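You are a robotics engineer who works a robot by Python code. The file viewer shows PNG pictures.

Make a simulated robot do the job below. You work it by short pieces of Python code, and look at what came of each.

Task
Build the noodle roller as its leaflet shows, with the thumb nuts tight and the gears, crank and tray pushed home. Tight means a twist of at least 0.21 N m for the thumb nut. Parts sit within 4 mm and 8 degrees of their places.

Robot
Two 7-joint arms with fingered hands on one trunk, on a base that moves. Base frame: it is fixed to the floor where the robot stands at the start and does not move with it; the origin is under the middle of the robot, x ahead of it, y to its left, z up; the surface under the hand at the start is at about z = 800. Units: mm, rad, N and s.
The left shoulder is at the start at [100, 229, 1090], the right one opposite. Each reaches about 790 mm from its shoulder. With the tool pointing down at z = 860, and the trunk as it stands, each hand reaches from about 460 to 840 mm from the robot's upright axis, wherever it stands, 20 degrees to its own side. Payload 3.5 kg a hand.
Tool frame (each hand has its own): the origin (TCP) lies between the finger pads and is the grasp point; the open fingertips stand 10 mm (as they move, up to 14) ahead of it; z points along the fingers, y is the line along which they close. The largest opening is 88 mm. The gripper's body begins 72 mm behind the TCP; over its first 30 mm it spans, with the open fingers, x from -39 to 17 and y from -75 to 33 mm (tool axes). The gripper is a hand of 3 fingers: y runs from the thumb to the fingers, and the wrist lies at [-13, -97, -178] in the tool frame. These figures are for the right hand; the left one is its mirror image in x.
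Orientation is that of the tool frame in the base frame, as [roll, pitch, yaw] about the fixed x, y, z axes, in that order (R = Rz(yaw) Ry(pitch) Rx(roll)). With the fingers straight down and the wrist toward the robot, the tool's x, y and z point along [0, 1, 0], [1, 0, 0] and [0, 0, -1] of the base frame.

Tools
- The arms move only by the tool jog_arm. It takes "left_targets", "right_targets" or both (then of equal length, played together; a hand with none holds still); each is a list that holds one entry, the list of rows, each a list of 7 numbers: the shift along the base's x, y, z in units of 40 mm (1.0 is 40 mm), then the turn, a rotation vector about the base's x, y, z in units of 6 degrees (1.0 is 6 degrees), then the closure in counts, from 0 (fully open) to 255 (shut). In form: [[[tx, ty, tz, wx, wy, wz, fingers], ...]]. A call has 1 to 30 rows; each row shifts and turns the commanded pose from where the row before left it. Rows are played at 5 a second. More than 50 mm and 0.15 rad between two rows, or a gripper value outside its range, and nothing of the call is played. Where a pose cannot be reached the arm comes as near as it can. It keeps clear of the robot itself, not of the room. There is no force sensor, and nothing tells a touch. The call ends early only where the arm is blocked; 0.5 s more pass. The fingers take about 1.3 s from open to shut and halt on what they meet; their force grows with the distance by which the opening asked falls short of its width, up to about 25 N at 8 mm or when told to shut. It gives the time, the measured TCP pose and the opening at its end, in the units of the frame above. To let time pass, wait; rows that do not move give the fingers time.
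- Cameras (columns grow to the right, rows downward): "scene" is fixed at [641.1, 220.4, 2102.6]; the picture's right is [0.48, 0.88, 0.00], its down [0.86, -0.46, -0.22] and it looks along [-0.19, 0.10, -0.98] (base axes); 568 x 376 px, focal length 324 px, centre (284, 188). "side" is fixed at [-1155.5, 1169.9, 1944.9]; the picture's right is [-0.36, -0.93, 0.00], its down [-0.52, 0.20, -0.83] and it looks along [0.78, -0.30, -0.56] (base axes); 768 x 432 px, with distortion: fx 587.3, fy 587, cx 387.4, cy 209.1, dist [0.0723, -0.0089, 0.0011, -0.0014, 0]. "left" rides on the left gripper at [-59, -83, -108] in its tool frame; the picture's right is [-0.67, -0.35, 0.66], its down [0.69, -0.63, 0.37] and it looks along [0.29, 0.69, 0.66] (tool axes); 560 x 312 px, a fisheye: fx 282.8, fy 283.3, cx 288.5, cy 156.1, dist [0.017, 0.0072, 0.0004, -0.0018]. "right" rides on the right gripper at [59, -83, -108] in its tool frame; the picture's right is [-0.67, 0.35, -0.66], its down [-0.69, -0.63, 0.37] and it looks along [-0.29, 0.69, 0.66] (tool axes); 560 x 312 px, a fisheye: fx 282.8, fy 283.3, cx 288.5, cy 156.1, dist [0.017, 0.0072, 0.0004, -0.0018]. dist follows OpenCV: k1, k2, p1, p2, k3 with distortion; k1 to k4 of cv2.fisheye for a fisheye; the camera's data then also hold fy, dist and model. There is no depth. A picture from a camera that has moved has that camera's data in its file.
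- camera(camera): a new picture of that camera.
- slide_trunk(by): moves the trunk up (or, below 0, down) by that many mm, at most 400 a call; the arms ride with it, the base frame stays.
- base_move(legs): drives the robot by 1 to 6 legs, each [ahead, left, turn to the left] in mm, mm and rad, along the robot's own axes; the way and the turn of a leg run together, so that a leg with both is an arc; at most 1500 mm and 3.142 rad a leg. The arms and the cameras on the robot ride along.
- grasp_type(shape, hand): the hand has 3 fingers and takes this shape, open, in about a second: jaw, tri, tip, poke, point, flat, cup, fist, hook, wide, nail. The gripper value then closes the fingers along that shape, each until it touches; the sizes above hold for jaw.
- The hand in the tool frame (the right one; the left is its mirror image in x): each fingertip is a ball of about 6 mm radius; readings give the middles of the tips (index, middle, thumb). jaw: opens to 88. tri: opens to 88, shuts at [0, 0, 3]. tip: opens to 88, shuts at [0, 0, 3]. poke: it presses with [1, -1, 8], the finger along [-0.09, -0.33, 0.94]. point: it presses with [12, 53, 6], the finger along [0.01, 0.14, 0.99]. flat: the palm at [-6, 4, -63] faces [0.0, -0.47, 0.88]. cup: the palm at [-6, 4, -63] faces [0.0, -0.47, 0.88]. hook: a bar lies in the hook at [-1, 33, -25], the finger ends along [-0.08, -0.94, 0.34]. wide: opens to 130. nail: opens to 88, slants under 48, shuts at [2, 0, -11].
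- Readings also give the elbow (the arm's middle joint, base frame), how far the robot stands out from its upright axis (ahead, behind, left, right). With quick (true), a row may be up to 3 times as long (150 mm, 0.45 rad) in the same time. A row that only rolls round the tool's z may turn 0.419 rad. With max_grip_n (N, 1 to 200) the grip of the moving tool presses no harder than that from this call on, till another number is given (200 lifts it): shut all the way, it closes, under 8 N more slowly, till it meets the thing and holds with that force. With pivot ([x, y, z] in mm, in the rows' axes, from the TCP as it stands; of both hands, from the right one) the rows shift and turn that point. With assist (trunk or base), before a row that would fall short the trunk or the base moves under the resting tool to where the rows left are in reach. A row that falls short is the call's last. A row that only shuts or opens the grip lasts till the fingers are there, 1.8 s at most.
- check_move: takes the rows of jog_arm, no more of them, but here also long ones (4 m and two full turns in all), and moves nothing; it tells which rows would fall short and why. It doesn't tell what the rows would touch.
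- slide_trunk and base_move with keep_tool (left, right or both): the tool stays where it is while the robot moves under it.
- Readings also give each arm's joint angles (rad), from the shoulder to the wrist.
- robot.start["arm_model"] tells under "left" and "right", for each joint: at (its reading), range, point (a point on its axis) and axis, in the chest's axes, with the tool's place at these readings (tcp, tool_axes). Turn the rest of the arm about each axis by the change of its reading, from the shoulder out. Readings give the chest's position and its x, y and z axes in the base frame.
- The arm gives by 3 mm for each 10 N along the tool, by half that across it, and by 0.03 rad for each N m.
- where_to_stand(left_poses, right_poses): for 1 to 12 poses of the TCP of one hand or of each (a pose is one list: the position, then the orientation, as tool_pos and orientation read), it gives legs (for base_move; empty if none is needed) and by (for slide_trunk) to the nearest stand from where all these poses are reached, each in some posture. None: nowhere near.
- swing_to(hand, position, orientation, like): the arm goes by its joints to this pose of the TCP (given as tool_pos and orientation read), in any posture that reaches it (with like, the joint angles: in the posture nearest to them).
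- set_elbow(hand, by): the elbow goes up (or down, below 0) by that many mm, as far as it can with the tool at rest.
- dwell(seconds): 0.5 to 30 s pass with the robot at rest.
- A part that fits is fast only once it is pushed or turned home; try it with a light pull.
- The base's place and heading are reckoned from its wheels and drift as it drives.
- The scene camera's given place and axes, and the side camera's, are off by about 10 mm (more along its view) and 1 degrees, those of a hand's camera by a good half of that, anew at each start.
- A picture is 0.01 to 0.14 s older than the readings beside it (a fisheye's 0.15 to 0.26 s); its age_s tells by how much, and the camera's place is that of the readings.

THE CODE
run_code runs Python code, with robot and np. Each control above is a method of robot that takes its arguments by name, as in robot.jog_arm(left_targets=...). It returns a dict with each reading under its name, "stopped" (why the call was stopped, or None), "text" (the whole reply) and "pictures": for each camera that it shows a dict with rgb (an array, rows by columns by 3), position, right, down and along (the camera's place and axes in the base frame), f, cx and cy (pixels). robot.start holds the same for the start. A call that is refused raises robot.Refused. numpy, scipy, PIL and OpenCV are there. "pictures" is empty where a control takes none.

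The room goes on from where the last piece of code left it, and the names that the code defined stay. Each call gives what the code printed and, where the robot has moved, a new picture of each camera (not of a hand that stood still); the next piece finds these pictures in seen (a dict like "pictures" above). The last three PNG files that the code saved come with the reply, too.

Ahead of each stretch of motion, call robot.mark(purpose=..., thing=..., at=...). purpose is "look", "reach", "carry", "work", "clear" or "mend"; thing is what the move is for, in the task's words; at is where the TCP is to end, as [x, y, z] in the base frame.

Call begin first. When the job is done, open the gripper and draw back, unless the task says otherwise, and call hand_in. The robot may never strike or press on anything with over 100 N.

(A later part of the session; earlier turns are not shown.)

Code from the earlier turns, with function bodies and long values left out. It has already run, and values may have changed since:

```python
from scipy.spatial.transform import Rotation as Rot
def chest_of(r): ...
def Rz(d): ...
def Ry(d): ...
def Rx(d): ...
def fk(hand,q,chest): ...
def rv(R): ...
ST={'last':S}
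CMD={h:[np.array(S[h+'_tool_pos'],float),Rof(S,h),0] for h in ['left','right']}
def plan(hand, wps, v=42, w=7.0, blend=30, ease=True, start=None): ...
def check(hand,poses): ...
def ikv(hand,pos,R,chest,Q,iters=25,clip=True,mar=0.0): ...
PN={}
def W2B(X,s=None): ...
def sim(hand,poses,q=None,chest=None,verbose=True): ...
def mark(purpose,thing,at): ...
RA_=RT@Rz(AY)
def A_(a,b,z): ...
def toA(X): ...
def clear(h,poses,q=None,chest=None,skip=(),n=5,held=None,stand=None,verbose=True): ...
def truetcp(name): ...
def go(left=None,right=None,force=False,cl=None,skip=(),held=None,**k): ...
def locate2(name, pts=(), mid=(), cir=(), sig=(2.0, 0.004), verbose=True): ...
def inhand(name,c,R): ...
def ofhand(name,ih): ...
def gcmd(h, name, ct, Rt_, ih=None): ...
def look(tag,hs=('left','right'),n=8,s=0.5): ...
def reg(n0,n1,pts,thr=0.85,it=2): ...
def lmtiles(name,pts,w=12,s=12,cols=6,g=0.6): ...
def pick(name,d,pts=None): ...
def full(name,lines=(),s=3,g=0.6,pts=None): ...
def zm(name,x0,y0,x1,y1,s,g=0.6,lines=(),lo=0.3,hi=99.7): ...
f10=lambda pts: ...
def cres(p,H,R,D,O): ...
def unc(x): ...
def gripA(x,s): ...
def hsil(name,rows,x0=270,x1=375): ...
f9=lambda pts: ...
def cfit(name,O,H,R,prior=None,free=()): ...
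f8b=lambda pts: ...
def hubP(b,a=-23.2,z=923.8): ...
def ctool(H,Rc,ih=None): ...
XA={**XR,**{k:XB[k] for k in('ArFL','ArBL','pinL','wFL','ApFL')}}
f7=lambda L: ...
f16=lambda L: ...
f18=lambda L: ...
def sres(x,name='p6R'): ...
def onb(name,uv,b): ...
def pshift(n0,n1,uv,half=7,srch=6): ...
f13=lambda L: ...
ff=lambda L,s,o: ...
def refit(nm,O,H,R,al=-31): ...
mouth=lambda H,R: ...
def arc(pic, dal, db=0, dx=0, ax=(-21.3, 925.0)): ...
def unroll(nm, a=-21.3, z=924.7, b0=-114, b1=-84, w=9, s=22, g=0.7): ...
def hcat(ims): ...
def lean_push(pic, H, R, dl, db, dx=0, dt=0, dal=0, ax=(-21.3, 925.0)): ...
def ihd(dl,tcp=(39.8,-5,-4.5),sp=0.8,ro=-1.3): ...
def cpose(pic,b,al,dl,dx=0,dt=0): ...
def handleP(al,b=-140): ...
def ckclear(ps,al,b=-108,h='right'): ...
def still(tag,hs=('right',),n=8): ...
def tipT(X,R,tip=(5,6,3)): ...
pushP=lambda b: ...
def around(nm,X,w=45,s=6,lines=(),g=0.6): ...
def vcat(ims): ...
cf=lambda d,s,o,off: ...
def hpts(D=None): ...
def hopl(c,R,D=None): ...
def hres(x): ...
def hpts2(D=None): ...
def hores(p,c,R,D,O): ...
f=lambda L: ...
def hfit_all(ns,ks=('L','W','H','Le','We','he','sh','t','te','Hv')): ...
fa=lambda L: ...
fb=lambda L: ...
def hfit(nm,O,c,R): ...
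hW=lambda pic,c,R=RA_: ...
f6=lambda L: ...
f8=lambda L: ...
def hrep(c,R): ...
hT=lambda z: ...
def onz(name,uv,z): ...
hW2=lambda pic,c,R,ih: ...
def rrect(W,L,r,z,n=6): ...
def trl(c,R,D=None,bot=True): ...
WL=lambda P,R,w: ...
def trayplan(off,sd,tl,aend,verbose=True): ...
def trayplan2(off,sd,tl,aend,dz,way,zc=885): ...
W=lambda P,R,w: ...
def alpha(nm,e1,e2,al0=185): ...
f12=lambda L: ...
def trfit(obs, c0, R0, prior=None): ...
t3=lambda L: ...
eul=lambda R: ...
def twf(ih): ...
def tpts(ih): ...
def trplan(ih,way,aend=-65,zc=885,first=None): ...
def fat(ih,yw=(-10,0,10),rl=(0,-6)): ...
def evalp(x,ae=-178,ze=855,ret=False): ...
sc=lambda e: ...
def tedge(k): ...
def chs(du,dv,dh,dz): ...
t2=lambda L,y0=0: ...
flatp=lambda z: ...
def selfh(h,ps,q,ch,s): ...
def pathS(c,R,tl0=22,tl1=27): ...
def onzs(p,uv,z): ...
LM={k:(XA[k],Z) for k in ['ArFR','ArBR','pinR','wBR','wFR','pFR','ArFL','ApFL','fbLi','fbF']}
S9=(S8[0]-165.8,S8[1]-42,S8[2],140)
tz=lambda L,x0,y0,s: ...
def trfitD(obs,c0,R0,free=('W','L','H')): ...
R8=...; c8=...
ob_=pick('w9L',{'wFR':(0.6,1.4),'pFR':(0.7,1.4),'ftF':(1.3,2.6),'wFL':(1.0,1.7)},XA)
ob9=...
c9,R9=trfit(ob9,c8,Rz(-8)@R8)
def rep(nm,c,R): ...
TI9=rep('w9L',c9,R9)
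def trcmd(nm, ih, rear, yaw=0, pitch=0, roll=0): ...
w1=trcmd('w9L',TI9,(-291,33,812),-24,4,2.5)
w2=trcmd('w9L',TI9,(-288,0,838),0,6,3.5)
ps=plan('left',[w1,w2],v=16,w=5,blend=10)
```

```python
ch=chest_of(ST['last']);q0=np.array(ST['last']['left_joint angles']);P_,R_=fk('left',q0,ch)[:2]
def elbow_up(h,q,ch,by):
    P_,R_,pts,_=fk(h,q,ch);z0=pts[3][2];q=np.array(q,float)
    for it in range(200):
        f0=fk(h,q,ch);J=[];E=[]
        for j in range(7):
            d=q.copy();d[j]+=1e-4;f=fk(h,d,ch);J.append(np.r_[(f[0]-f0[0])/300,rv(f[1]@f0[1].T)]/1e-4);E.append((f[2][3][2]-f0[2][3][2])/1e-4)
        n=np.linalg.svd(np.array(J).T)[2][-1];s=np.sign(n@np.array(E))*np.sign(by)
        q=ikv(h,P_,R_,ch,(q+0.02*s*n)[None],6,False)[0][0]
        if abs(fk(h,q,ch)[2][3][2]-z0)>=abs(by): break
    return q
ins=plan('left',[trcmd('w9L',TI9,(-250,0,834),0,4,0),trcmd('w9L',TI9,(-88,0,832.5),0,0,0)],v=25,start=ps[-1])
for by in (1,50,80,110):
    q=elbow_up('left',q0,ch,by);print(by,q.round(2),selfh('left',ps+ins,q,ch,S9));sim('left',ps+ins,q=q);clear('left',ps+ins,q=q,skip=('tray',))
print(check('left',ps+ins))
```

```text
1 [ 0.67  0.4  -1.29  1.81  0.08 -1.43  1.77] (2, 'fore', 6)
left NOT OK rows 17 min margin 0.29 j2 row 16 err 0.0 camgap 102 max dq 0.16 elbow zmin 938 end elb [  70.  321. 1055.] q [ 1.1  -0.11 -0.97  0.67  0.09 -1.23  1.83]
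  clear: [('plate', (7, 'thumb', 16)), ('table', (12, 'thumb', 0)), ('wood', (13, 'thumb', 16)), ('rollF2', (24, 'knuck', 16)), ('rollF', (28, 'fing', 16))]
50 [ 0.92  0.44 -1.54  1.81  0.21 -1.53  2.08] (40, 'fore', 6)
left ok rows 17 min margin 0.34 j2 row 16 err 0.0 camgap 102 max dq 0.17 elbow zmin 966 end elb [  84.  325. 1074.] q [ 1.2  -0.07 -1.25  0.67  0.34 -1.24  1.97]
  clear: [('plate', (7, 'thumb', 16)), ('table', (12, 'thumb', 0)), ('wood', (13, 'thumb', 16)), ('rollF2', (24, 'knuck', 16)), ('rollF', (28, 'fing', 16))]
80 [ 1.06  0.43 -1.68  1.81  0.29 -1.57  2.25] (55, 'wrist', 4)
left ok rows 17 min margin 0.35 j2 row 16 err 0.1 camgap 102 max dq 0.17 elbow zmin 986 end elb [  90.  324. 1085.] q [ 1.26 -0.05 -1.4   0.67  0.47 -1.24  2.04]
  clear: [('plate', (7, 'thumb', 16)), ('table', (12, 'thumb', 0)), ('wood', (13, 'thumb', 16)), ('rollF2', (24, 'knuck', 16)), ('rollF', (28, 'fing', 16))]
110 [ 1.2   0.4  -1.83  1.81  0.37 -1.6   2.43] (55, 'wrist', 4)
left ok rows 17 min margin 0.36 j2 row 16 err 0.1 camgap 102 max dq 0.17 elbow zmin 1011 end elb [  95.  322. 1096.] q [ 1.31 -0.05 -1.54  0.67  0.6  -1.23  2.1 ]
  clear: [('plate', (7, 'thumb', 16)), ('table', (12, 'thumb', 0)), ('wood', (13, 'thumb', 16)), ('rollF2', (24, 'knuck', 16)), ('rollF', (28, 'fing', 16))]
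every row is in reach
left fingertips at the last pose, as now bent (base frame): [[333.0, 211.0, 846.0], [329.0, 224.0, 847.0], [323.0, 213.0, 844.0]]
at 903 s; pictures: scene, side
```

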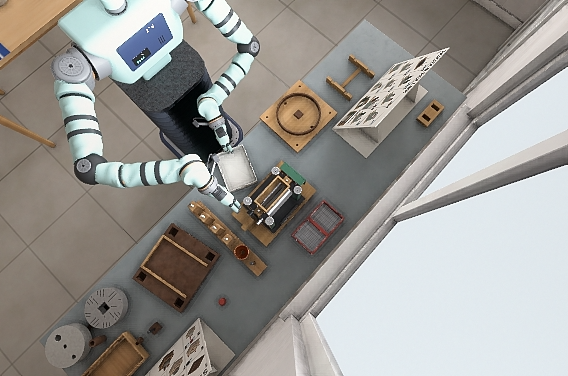

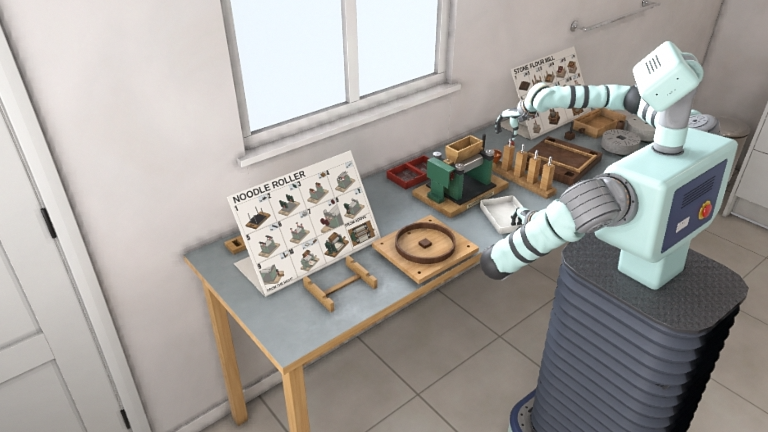

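```python
mark('carry','tray',W2B(A_(-92,0,846)))
r=robot.set_elbow(hand='left',by=70);ST['last']=r;print(r['stopped'],r['left_joint angles'],r['left_fingertips'],r['left_tool_pos'],CMD['left'][0])
print(selfh('left',ps,ST['last']['left_joint angles'],chest_of(ST['last']),S9))
go(left=ps,skip=('tray',),held=tpts(TI9))
look('x1',('left','right'));print(ST['last']['left_fingertips'])
PN['x1L']=PN['w9L'].copy();PN['x1R']=PN['w9R'].copy()
vcat([full('x1L',trl(*ofhand('x1L',TI9)),s=2),full('x1R',trl(*ofhand('x1L',TI9)),s=2)]).save('a.png')
```

```text
None [1.023, 0.435, -1.648, 1.815, 0.272, -1.562, 2.213] [[-5.1, 1.2, 3.1], [9.1, 3.1, 3.3], [0.8, -8.3, 2.5]] [124.9, 188.9, 815.7] [124.9810744  190.24193307 817.08825502]
(55, 'wrist', 4)
left ok rows 7 min margin 0.51 j2 row 6 err 0.1 camgap 102 max dq 0.11 elbow zmin 981 end elb [ 29. 405. 981.] q [ 0.79  0.1  -1.35  1.62  0.29 -2.11  2.41]
  clear: [('table', (7, 'held', 0)), ('wood', (15, 'held', 1)), ('plate', (25, 'held', 2)), ('frameL', (50, 'held', 4))]
t 906.4 stopped None base [-286.2, 107.1, 0.27] chest [-292.9, 103.3, 1208.5]
left T [179.9 103.5 853.5] err [-0.2 -0.3 -0.9] rot err [ 0.39  0.28 -0.08] w 0.0 elb [ 10. 393. 979.] q [ 0.79  0.1  -1.35  1.62  0.3  -2.13  2.41]
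left settled [206.5 119.4 854.1] err [-0.7 -1.2 -0.3] [ 0.38 -0.04  0.09]
[[-4.9, 3.9, 4.4], [10.2, -0.3, 1.6], [-2.7, -7.5, 1.0]]
at 907 s; pictures: scene, left, side, a.png
```

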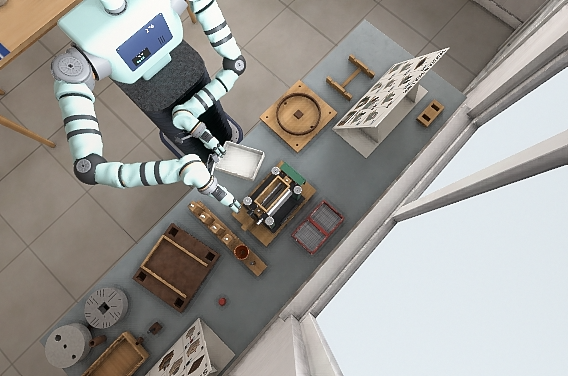

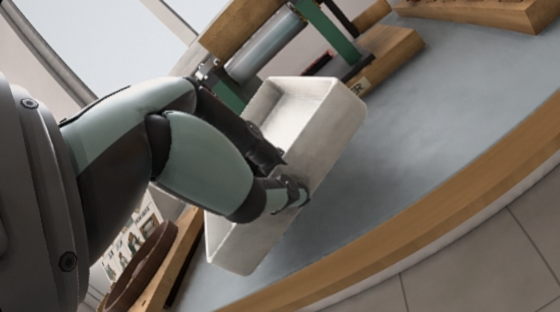

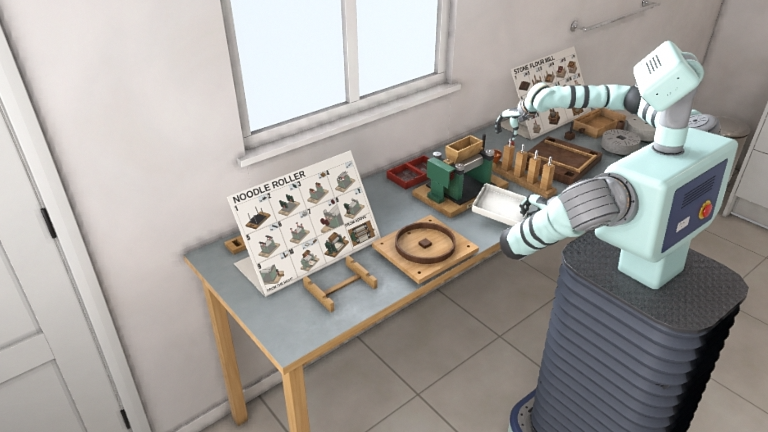

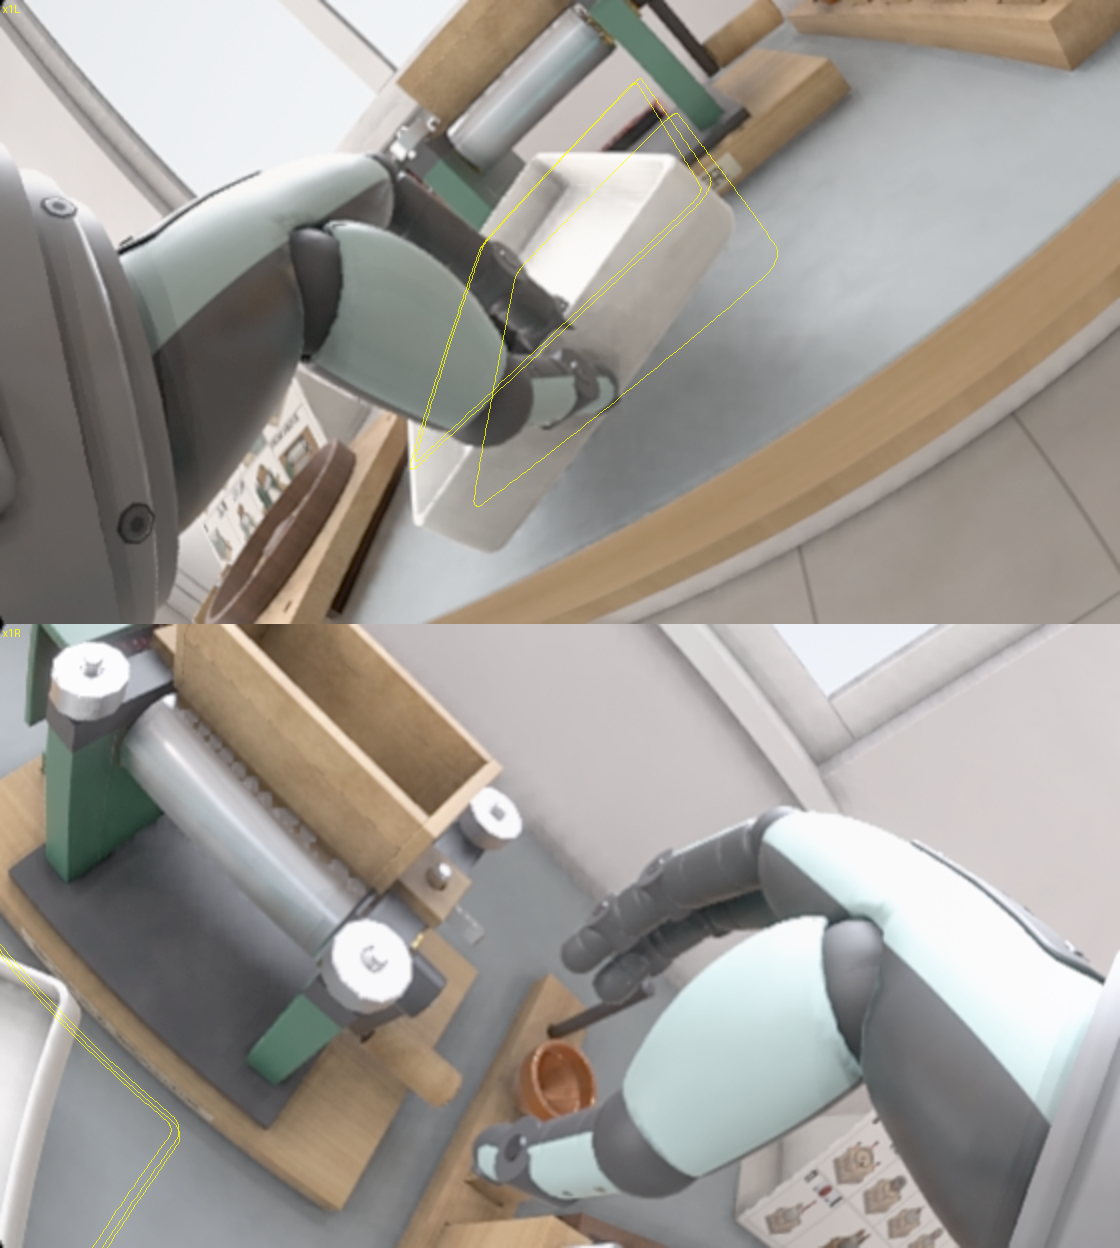

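```python
reg('v1R','x1R',LM)
hcat([zm('x1L',190,60,380,285,4,g=1.0),zm('x1R',0,160,60,312,6,g=1.0)]).save('a.png')
lmtiles('x1L',{k:XA[k] for k in ['ArFL','wFR','pFR','fbF','wBR']},cols=5).save('b.png')
```

```text
locate x1R [1.1 0.1 0.3] [ 0.2  -0.16 -0.17] [ 0.1 -0.1 -0.1 -0.2 -0.1  0.1 -0.1  0.  -0.2  0.   0.6  0.   0.  -0.   0.1 -0.  -0.2  0.3]
['ArFR', 'ArBR', 'pinR', 'wBR', 'wFR', 'pFR', 'ArFL', 'fbLi', 'fbF']
at 907 s; pictures: a.png, b.png
```

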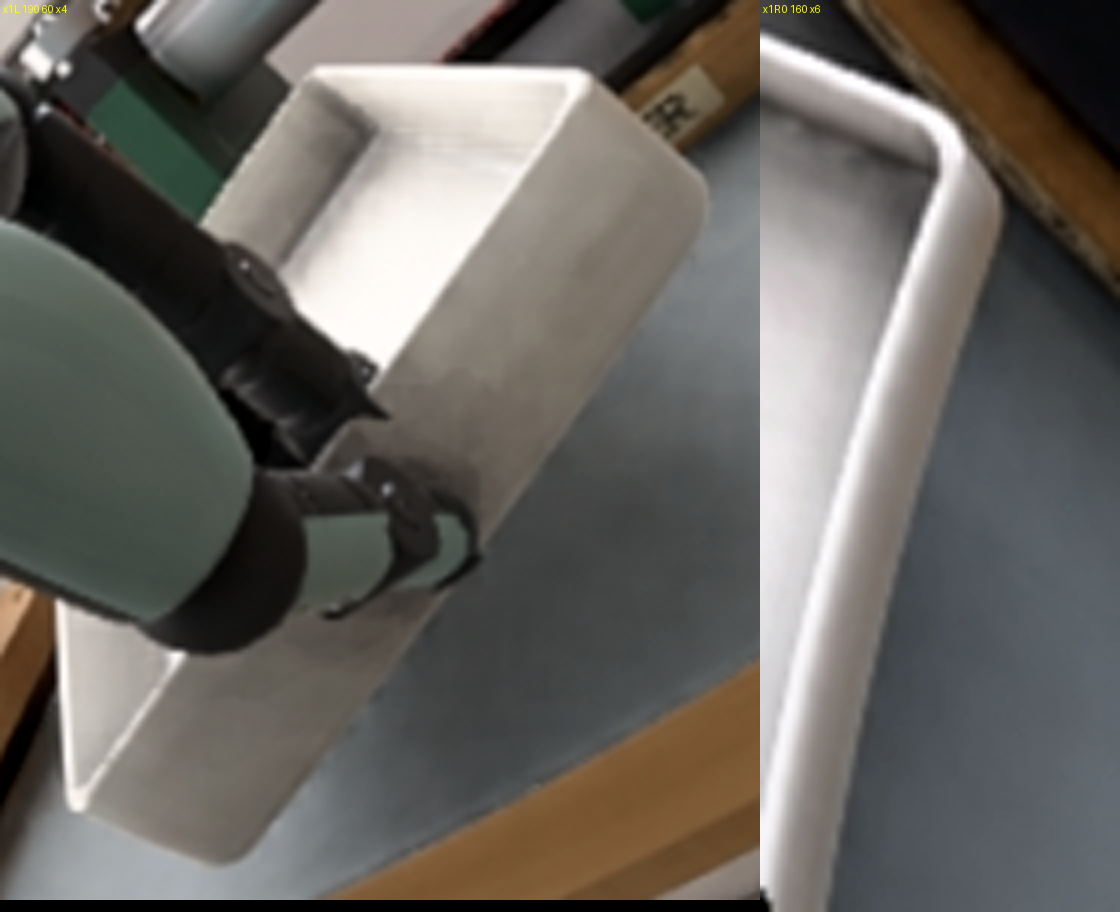

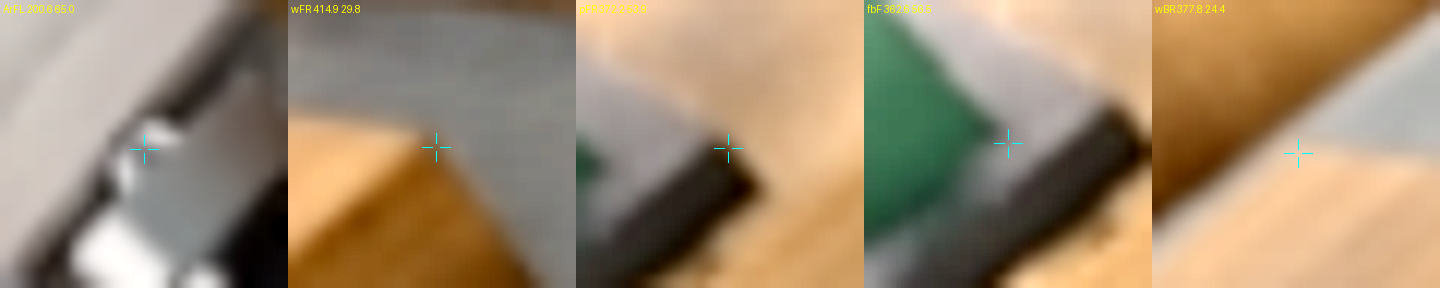

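```python
ob_=pick('x1L',{'wFR':(-0.2,-1.0),'pFR':(-0.9,-1.0),'fbF':(-1.2,-1.0),'ArFL':(-0.5,-1.0)},XA)
locate2('x1L',pts=[(XA[k],uv,1.0 if k!='ArFL' else 0.4) for k,uv in ob_.items()],sig=(2.0,0.005))
obx={'x1L':{'rb':tz([(270,828),(380,688),(520,495),(620,350),(690,250)],190,60,4),'rt':tz([(105,780),(180,668),(400,365),(490,228),(565,120)],190,60,4),'ft':tz([(335,66),(450,65),(565,67)],190,60,4),'lt':tz([(295,92),(250,153),(205,218)],190,60,4),'nt':tz([(56,620),(60,700),(66,780)],190,60,4)},
     'x1R':{'lt':tz([(20,38),(140,95)],0,160,6),'fb':tz([(225,280),(160,480),(105,700),(70,880)],0,160,6)}}
c0,R0=ofhand('x1L',TI9);Pt,Rt=truetcp('x1L');Rr=Rot.from_rotvec(Rt[:,2]*np.radians(-26)).as_matrix()
cx,Rx1=trfit(obx,Pt+Rr@(c0-Pt),Rr@R0)
TIx=rep('x1L',cx,Rx1)
tips=np.array(ST['last']['left_fingertips']);print('tips in tray',((tips@Rt.T+Pt-cx)@Rx1).round(1))
print('rel rotation in tool',np.degrees(rv(TIx[1]@TI9[1].T)).round(1))
vcat([full('x1L',trl(cx,Rx1),s=2),full('x1R',trl(cx,Rx1),s=2)]).save('a.png')
```

```text
locate x1L [ 0.3  0.7 -1.1] [ 0.1  -0.09 -0.14] [-0.4  0.   0.1  0.   0.4  0.  -0.3  0. ]
rms 0.48
tray [-209.5   28.1  847.9] ypr [23.4 -6.2 -9.5] corners z [np.float64(828.4), np.float64(848.9), np.float64(846.8), np.float64(867.4)] lead [-131.9   61.6  857.1] rear [-287.1   -5.4  838.7]
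 tcp in tray [ -0.1 -82.2  14. ] tool z in tray [ 0.031  0.326 -0.945] tool y in tray [0.268 0.908 0.323]
tips in tray [[  5.8 -78.5  10.8]
 [ -9.9 -79.3  13. ]
 [  0.5 -89.4  10.4]]
rel rotation in tool [ -2.3   5.1 -22.3]
at 907 s; pictures: a.png
```

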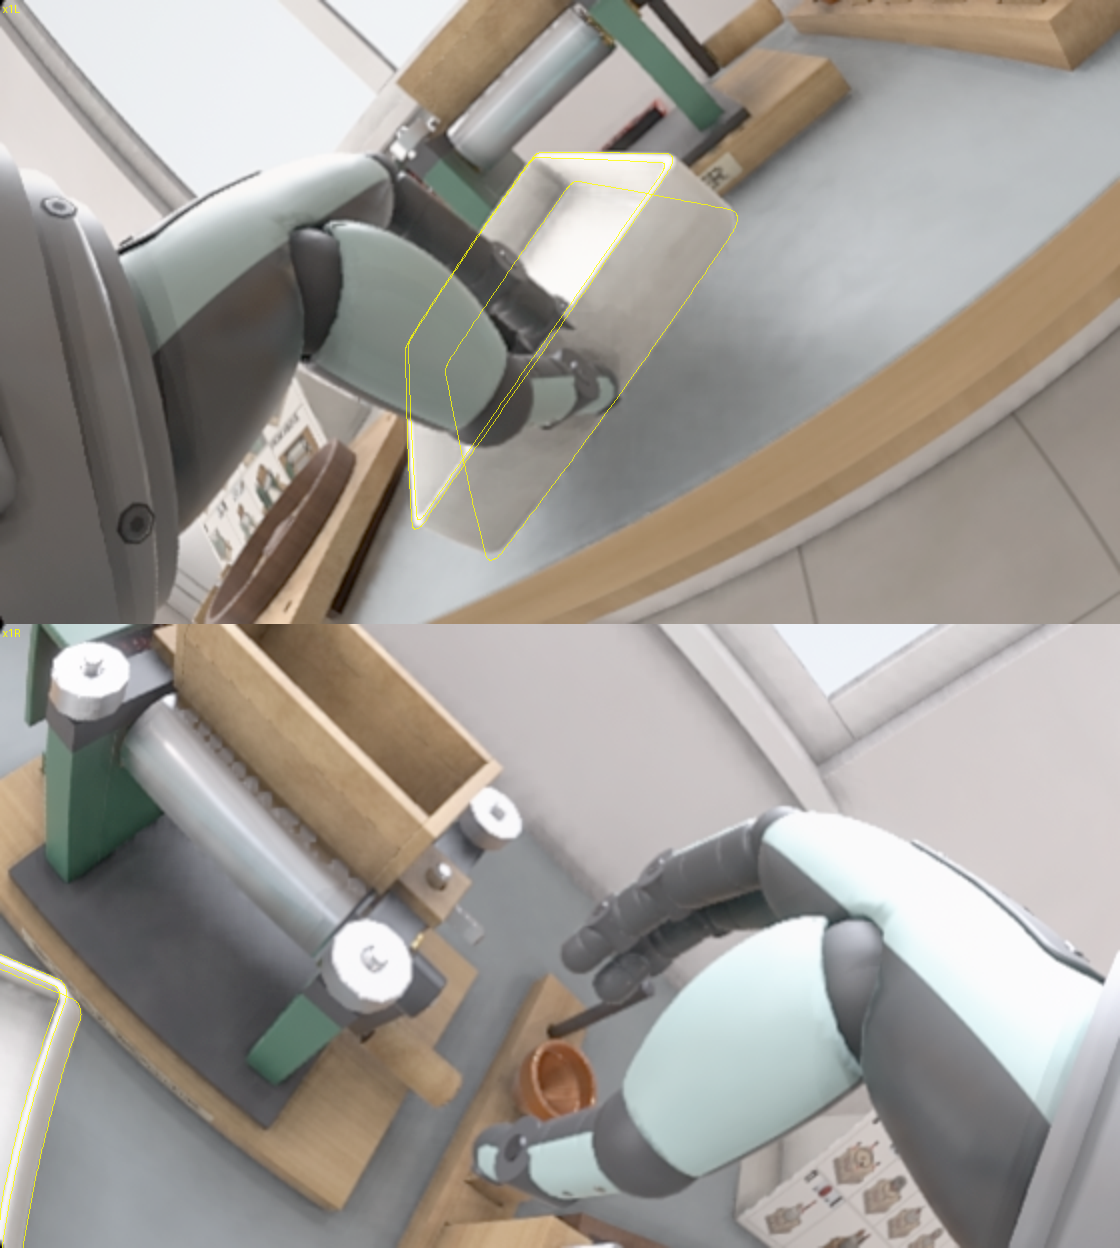

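```python
def smooth(h,tgt,n):
    P0_,R0_,G0=CMD[h];P1,R1,G1=tgt;w=rv(R1@R0_.T);o=[]
    for i in range(1,n+1):
        t=i/n;f=3*t*t-2*t**3;o.append((P0_+f*(P1-P0_),Rot.from_rotvec(w*f).as_matrix()@R0_,G1))
    return o
def trlead(nm,ih,lead,yaw,pitch,roll):
    R=RA_@Rz(yaw)@Ry(-pitch)@Rx(-roll)@Rz(-90);c=A_(*lead)-R@[0,85,0];P,Rr=gcmd('left',nm,c,R,ih=ih);return P,Rr,255
ps=smooth('left',trlead('x1L',TIx,(-84,-1,851),0,5.5,8.5),11)
print(selfh('left',ps,ST['last']['left_joint angles'],chest_of(ST['last']),S9))
r=go(left=ps,skip=('tray',),held=tpts(TIx),cl=5);print(r['left_fingertips'])
look('x2',('left','right'));print(ST['last']['left_fingertips'])
PN['x2L']=PN['x1L'].copy();PN['x2R']=PN['x1R'].copy()
vcat([full('x2L',trl(*ofhand('x2L',TIx)),s=2),full('x2R',trl(*ofhand('x2L',TIx)),s=2)]).save('a.png')
```

```text
(57, 'wrist', 0)
left ok rows 11 min margin 0.52 j2 row 0 err 0.1 camgap 102 max dq 0.08 elbow zmin 981 end elb [  93.  462. 1052.] q [ 1.06  0.37 -1.56  1.72  0.26 -1.54  2.24]
  clear: [('plate', (11, 'held', 10)), ('wood', (17, 'held', 10)), ('frameL', (19, 'held', 10)), ('frameR', (21, 'held', 10))]
t 909.5 stopped None base [-286.2, 107.1, 0.27] chest [-292.6, 103.6, 1208.5]
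left T [215.1 105.4 849.6] err [-0.1 -1.6 -0.9] rot err [0.2  0.06 0.09] w 0.0 elb [  77.  449. 1054.] q [ 1.06  0.36 -1.56  1.72  0.26 -1.56  2.24]
[[-5.4, 2.7, 2.4], [11.2, 2.1, 3.2], [0.6, -7.3, 1.2]]
left settled [242.9 125.2 849.6] err [ 0.7  0.3 -0.9] [ 0.18 -0.05 -0.  ]
[[-5.4, 2.7, 2.4], [9.8, 2.3, 3.2], [0.6, -7.3, 1.2]]
at 910 s; pictures: scene, left, side, a.png
```

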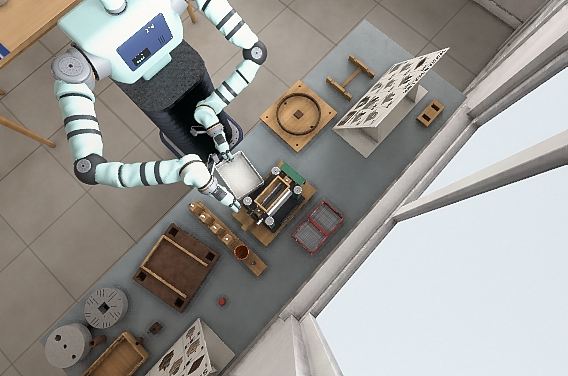

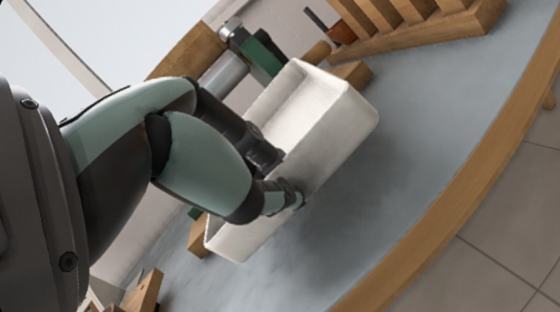

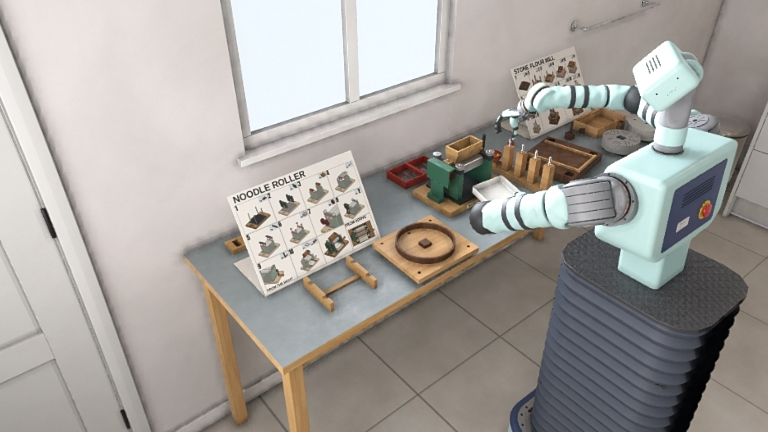

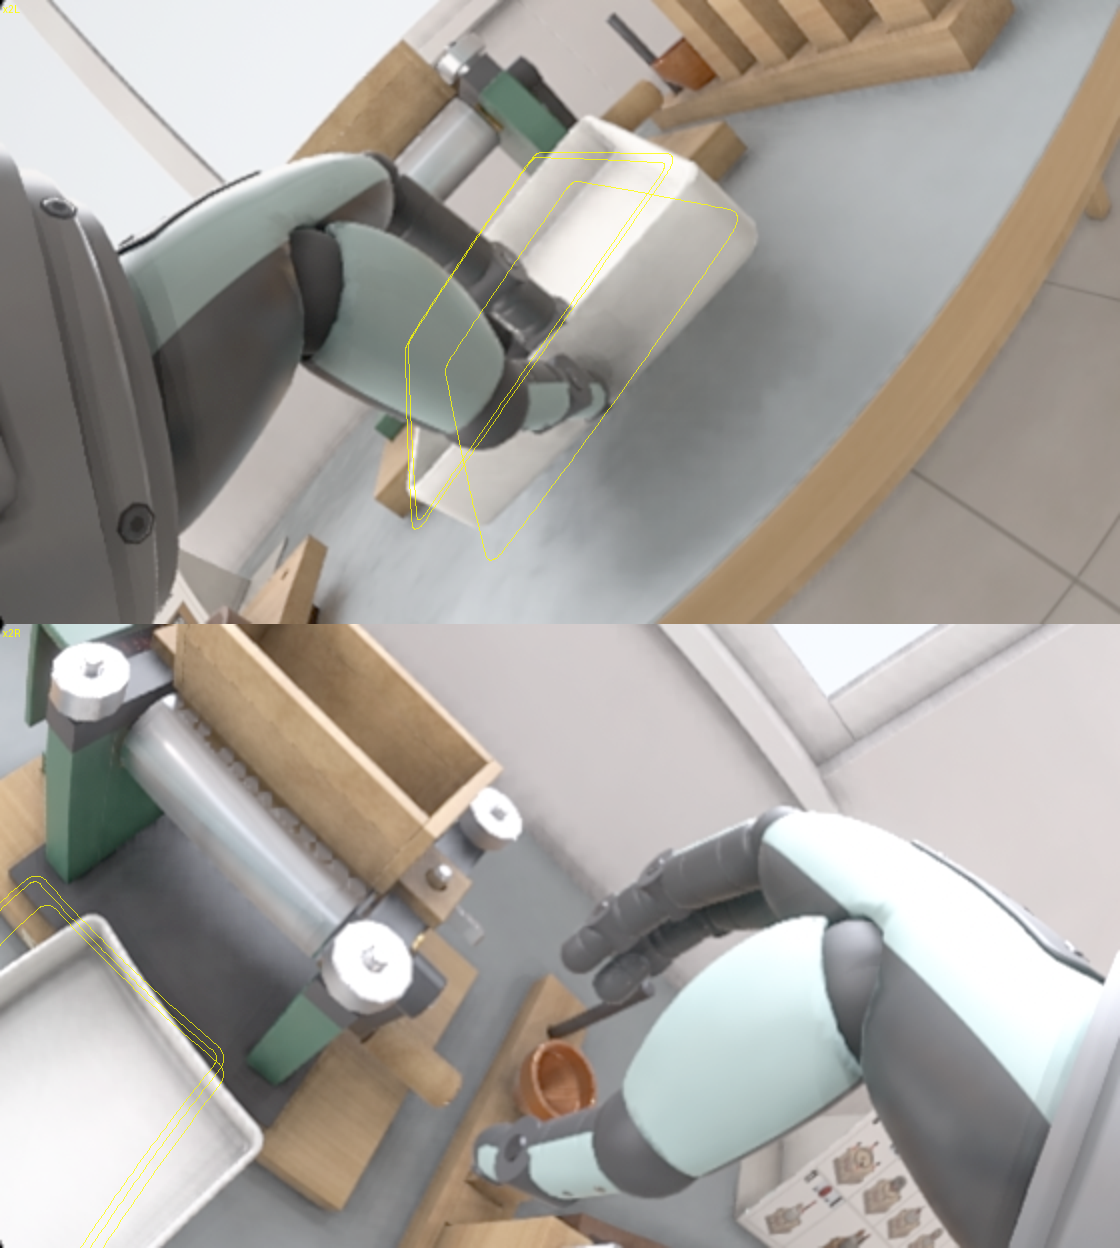

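```python
reg('v1R','x2R',{k:v for k,v in LM.items() if k not in('pFR',)})
hcat([zm('x2L',190,45,390,275,4,g=1.0),zm('x2R',0,135,145,312,5,g=1.0)]).save('a.png')
lmtiles('x2L',{k:XA[k] for k in ['ArFR','wFR','ftF','wFL']},cols=5).save('b.png')
```

```text
locate x2R [1.3 0.  0.5] [ 0.18 -0.23 -0.18] [ 0.3 -0.2 -0.1 -0.2  0.1  0.1  0.1 -0.2 -0.1  0.   0.1  0.1  0.1  0.1 -0.5  0.3]
['ArFR', 'ArBR', 'pinR', 'wBR', 'wFR', 'ArFL', 'fbLi', 'fbF']
at 910 s; pictures: a.png, b.png
```

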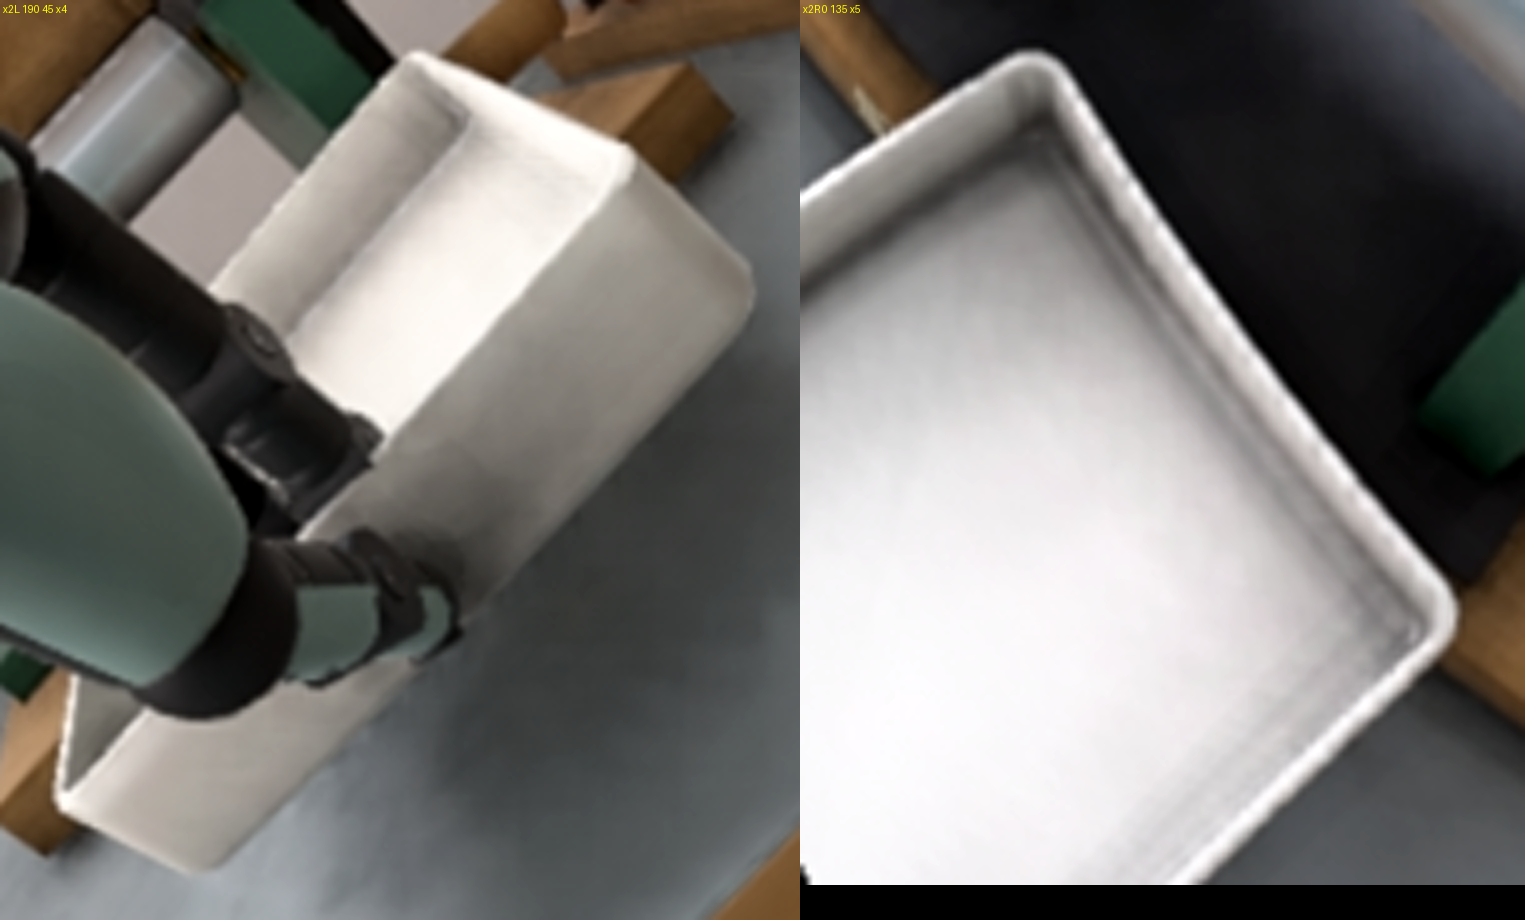

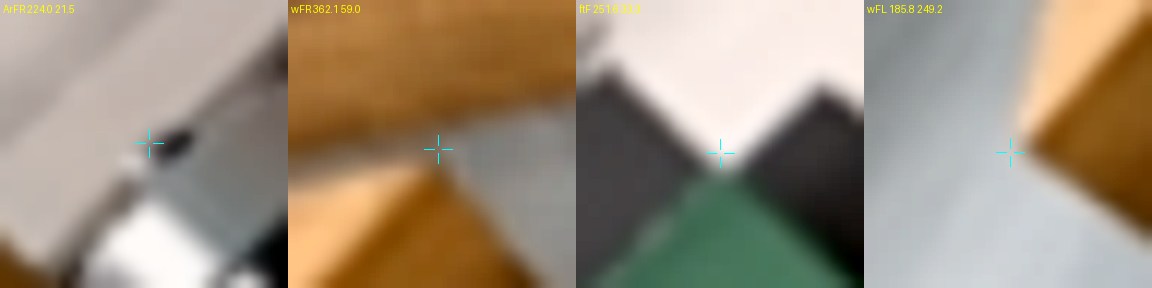

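```python
ob_=pick('x2L',{'wFR':(0.1,0.9),'ftF':(-0.1,1.8),'wFL':(0.4,-0.1)},XA)
locate2('x2L',pts=[(XA[k],uv,1.0) for k,uv in ob_.items()],sig=(2.0,0.005))
obx={'x2L':{'rb':tz([(240,848),(380,697),(520,560),(630,442),(730,338)],190,45,4),'rt':tz([(90,785),(140,722),(310,530),(460,360),(600,205)],190,45,4),'ft':tz([(440,58),(530,97),(610,133)],190,45,4),'lt':tz([(385,75),(300,180),(220,278)],190,45,4),'nt':tz([(70,690),(60,770)],190,45,4)},
     'x2R':{'lt':tz([(290,105),(400,265),(520,425),(625,555)],0,135,5),'nt':tz([(10,187),(100,127),(185,70)],0,135,5),'ft':tz([(620,672),(520,760),(410,875)],0,135,5)}}
c0,R0=ofhand('x2L',TIx);Pt,Rt=truetcp('x2L');Rr=Rot.from_rotvec(Rt[:,2]*np.radians(13)).as_matrix()
cx2,Rx2=trfit(obx,Pt+Rr@(c0-Pt),Rr@R0)
TI2=rep('x2L',cx2,Rx2)
tips=np.array(ST['last']['left_fingertips']);print('tips in tray',((tips@Rt.T+Pt-cx2)@Rx2).round(1))
print('rel rotation in tool',np.degrees(rv(TI2[1]@TI9[1].T)).round(1))
print([toA(cx2+Rx2@[x,83,0]).round(1) for x in (-61,61)])
vcat([full('x2L',trl(cx2,Rx2),s=2),full('x2R',trl(cx2,Rx2),s=2)]).save('a.png')
```

```text
locate x2L [-1.3 -0.1 -0.8] [ 0.06  0.03 -0.18] [-0.4  0.2  0.3 -0.5  0.1  0.3]
rms 0.54
tray [-169.1  -16.   843.5] ypr [-11.8  -5.5  -5.3] corners z [np.float64(829.5), np.float64(841.2), np.float64(845.9), np.float64(857.5)] lead [-86.3 -33.3 851.7] rear [-251.9    1.4  835.4]
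 tcp in tray [  0.6 -83.6  13.4] tool z in tray [-0.002  0.353 -0.936] tool y in tray [0.066 0.934 0.352]
tips in tray [[  6.2 -80.6  12. ]
 [ -9.  -79.7  11.5]
 [ -0.5 -90.    9.7]]
rel rotation in tool [ -1.2   3.  -10.6]
[array([-75.2,  26.4, 845.9]), array([-101.2,  -92.3,  857.2])]
at 910 s; pictures: a.png
```

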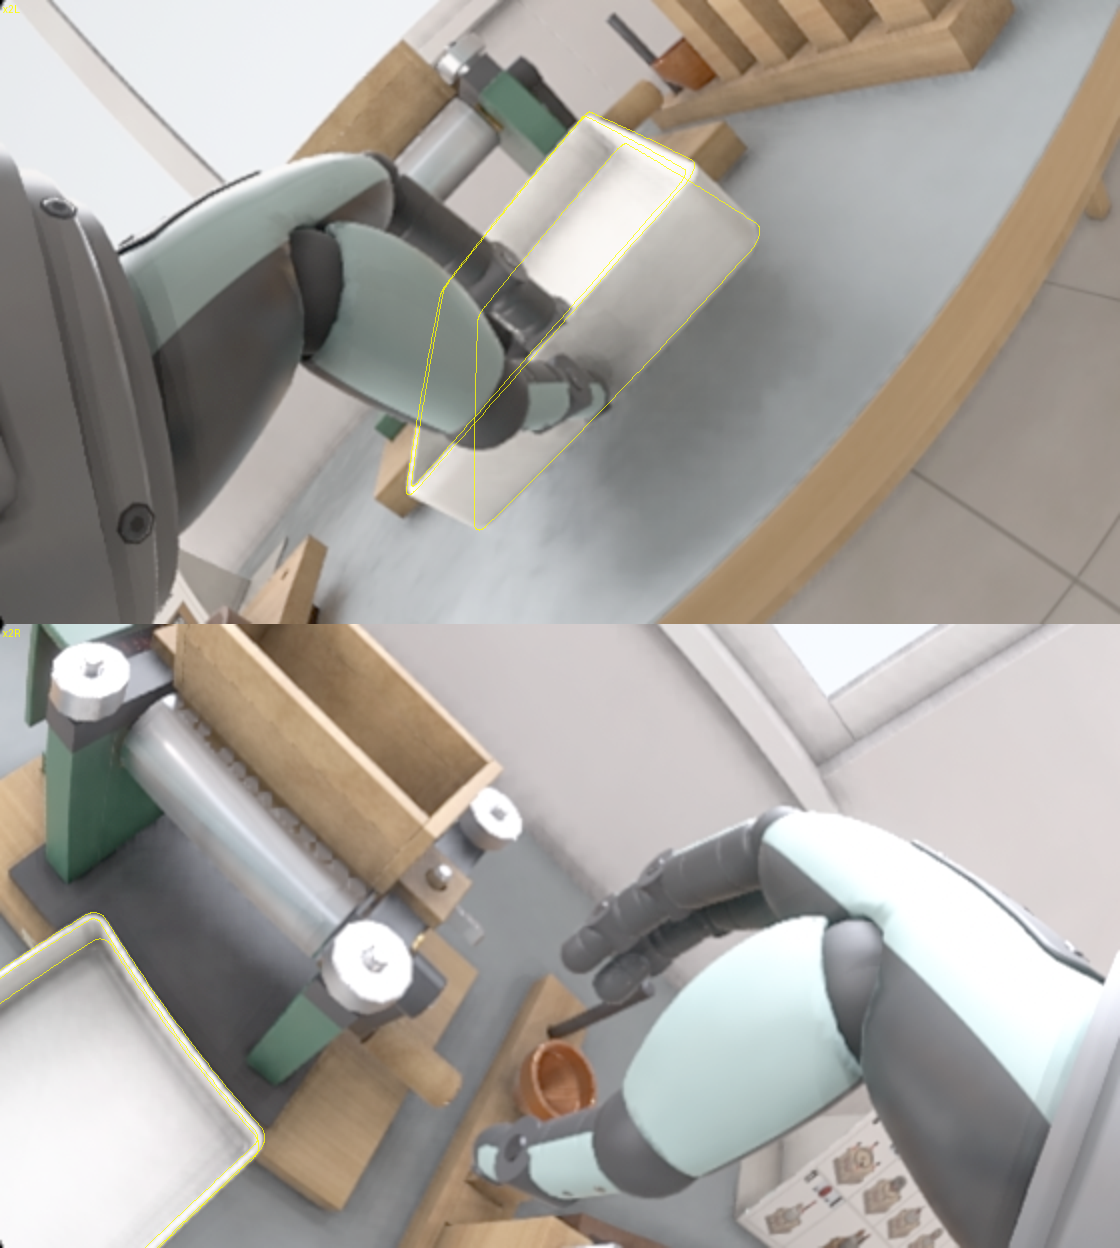

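```python
def trcorner(nm,ih,cor,yaw,pitch,roll):
    R=RA_@Rz(yaw)@Ry(-pitch)@Rx(-roll)@Rz(-90);c=A_(*cor)-R@[-63.3,78,0];P,Rr=gcmd('left',nm,c,R,ih=ih)
    print('rear',toA(c-R@[0,85,0]).round(1),'right corner',toA(c+R@[61,83,0]).round(1));return P,Rr,255
def smoothpath(h,wps,n):
    pl=plan(h,wps,v=2,w=0.6,blend=10,ease=False);pl=[tuple(CMD[h])]+pl;N=len(pl)-1
    return [pl[int(round((3*t*t-2*t**3)*N))] for t in np.arange(1,n+1)/n]
print('now',toA(cx2+Rx2@[-63.3,78,0]).round(1))
ps=smoothpath('left',[trcorner('x2L',TI2,(-63,42,840),-11,4,4.5),trcorner('x2L',TI2,(-60,64.5,836.5),-7.5,2.5,3)],10)
r=go(left=ps,skip=('tray',),held=tpts(TI2));print(r['left_fingertips'])
look('x3',('left','right'));print(ST['last']['left_fingertips'])
PN['x3L']=PN['x2L'].copy();PN['x3R']=PN['x2R'].copy()
vcat([full('x3L',trl(*ofhand('x3L',TI2)),s=2),full('x3R',trl(*ofhand('x3L',TI2)),s=2)]).save('a.png')
```

```text
now [-79.6  29.7 845.2]
rear [-235.    11.1  833.6] right corner [-82.4 -80.5 850.1]
rear [-229.8   23.1  832.7] right corner [-71.5 -59.2 843.2]
left ok rows 10 min margin 0.76 j7 row 0 err 0.0 camgap 102 max dq 0.02 elbow zmin 1052 end elb [  97.  465. 1059.] q [ 1.08  0.39 -1.53  1.68  0.37 -1.56  2.21]
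  clear: [('frameL', (-1, 'held', 8)), ('plate', (5, 'held', 8)), ('rod-5474', (6, 'held', 9)), ('frameR', (7, 'held', 7))]
t 912.2 stopped None base [-286.2, 107.1, 0.27] chest [-292.6, 103.7, 1208.5]
left T [237.8 127.9 847.2] err [-0.5  0.4 -0.6] rot err [ 0.28 -0.02 -0.09] w 0.0 elb [  79.  451. 1057.] q [ 1.06  0.38 -1.52  1.68  0.36 -1.57  2.19]
[[-4.9, 1.8, 3.6], [9.3, 3.0, 3.2], [0.6, -7.3, 1.2]]
left settled [262.7 146.3 848.9] err [-1.9  0.1  1. ] [ 0.22 -0.23 -0.12]
[[-5.2, 0.6, 3.0], [9.3, 2.3, 3.2], [2.8, -4.8, 1.5]]
at 913 s; pictures: scene, left, side, a.png
```

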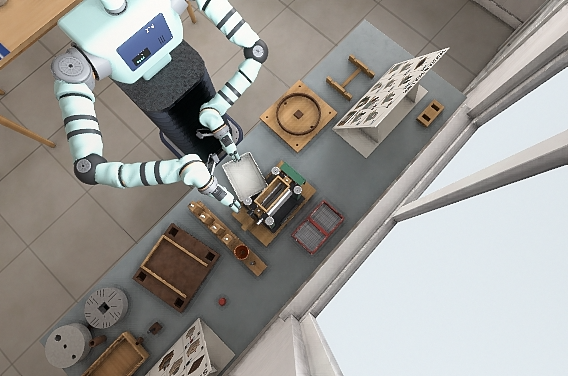

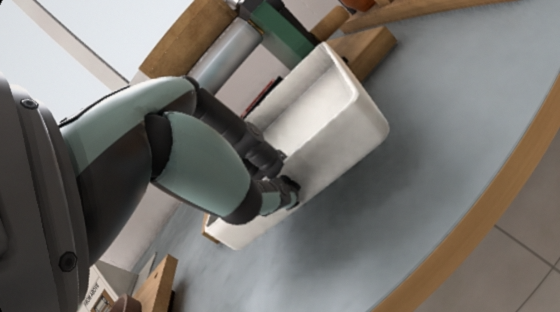

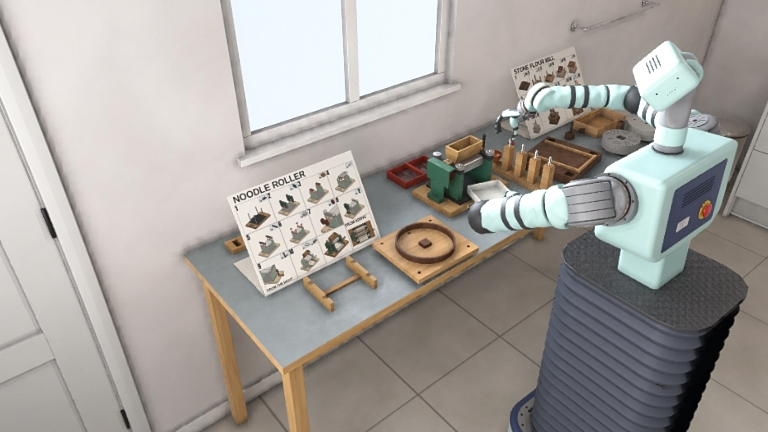

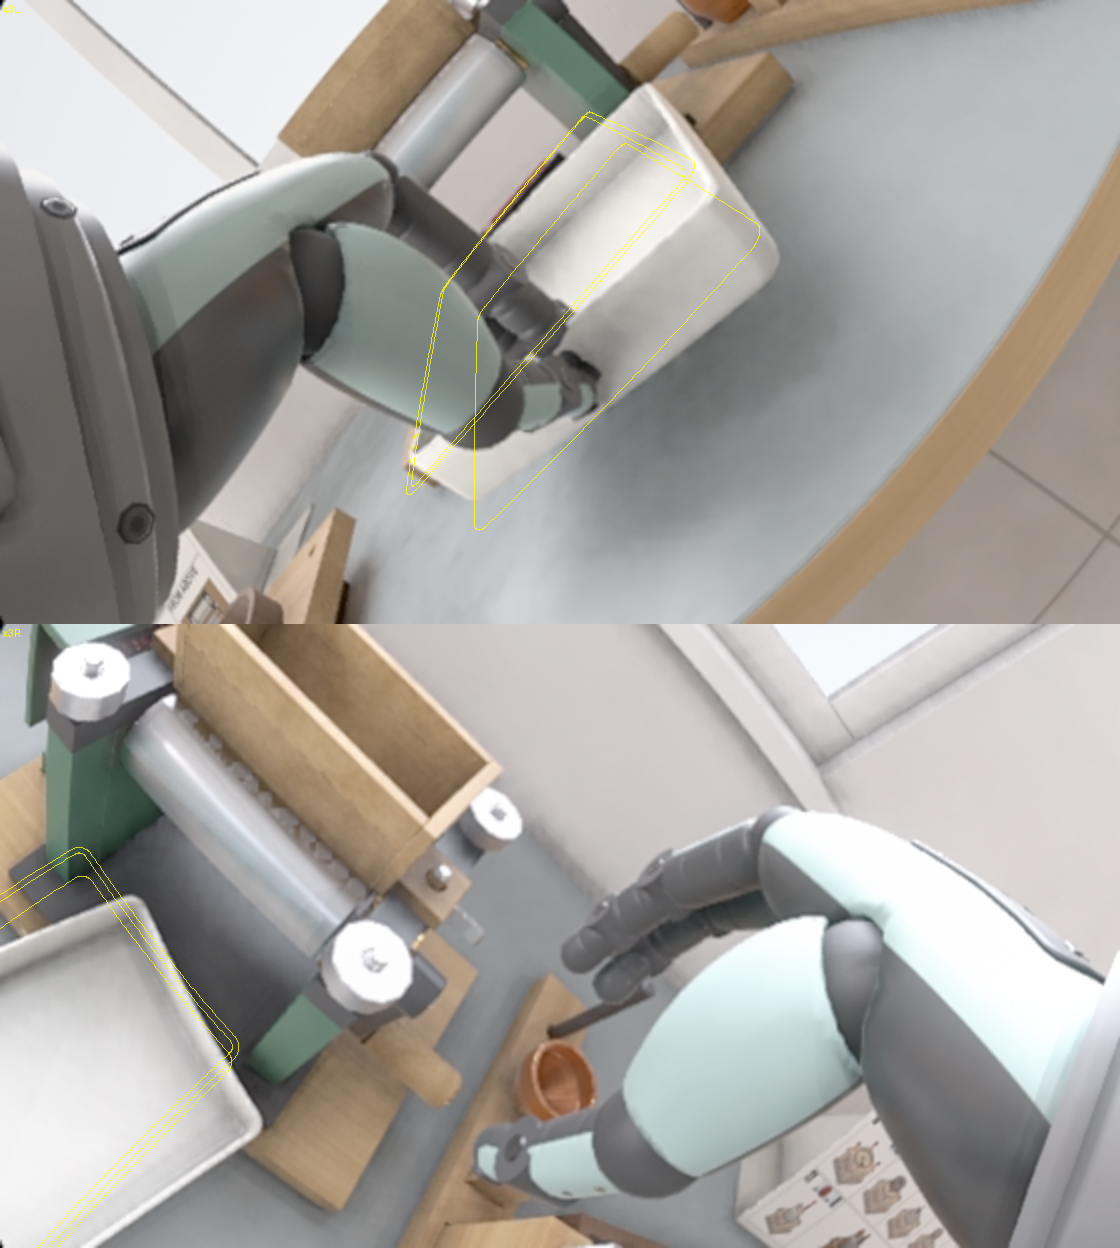

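```python
hcat([zm('x3L',190,30,400,260,4,g=1.0),zm('x3R',0,125,145,312,5,g=1.0)]).save('a.png')
reg('v1R','x3R',{k:v for k,v in LM.items() if k not in('pFR',)})
lmtiles('x3L',{k:XA[k] for k in ['ArFR','wFR','ftF','wFL']},cols=5).save('b.png')
```

```text
locate x3R [1.2 0.  0.5] [ 0.2  -0.2  -0.18] [ 0.1 -0.1  0.  -0.2  0.3 -0.2 -0.1 -0.2 -0.1 -0.2  0.1  0.1  0.2  0.4 -1.1  0.5]
['ArFR', 'ArBR', 'pinR', 'wBR', 'wFR', 'ArFL', 'fbLi', 'fbF']
at 913 s; pictures: a.png, b.png
```

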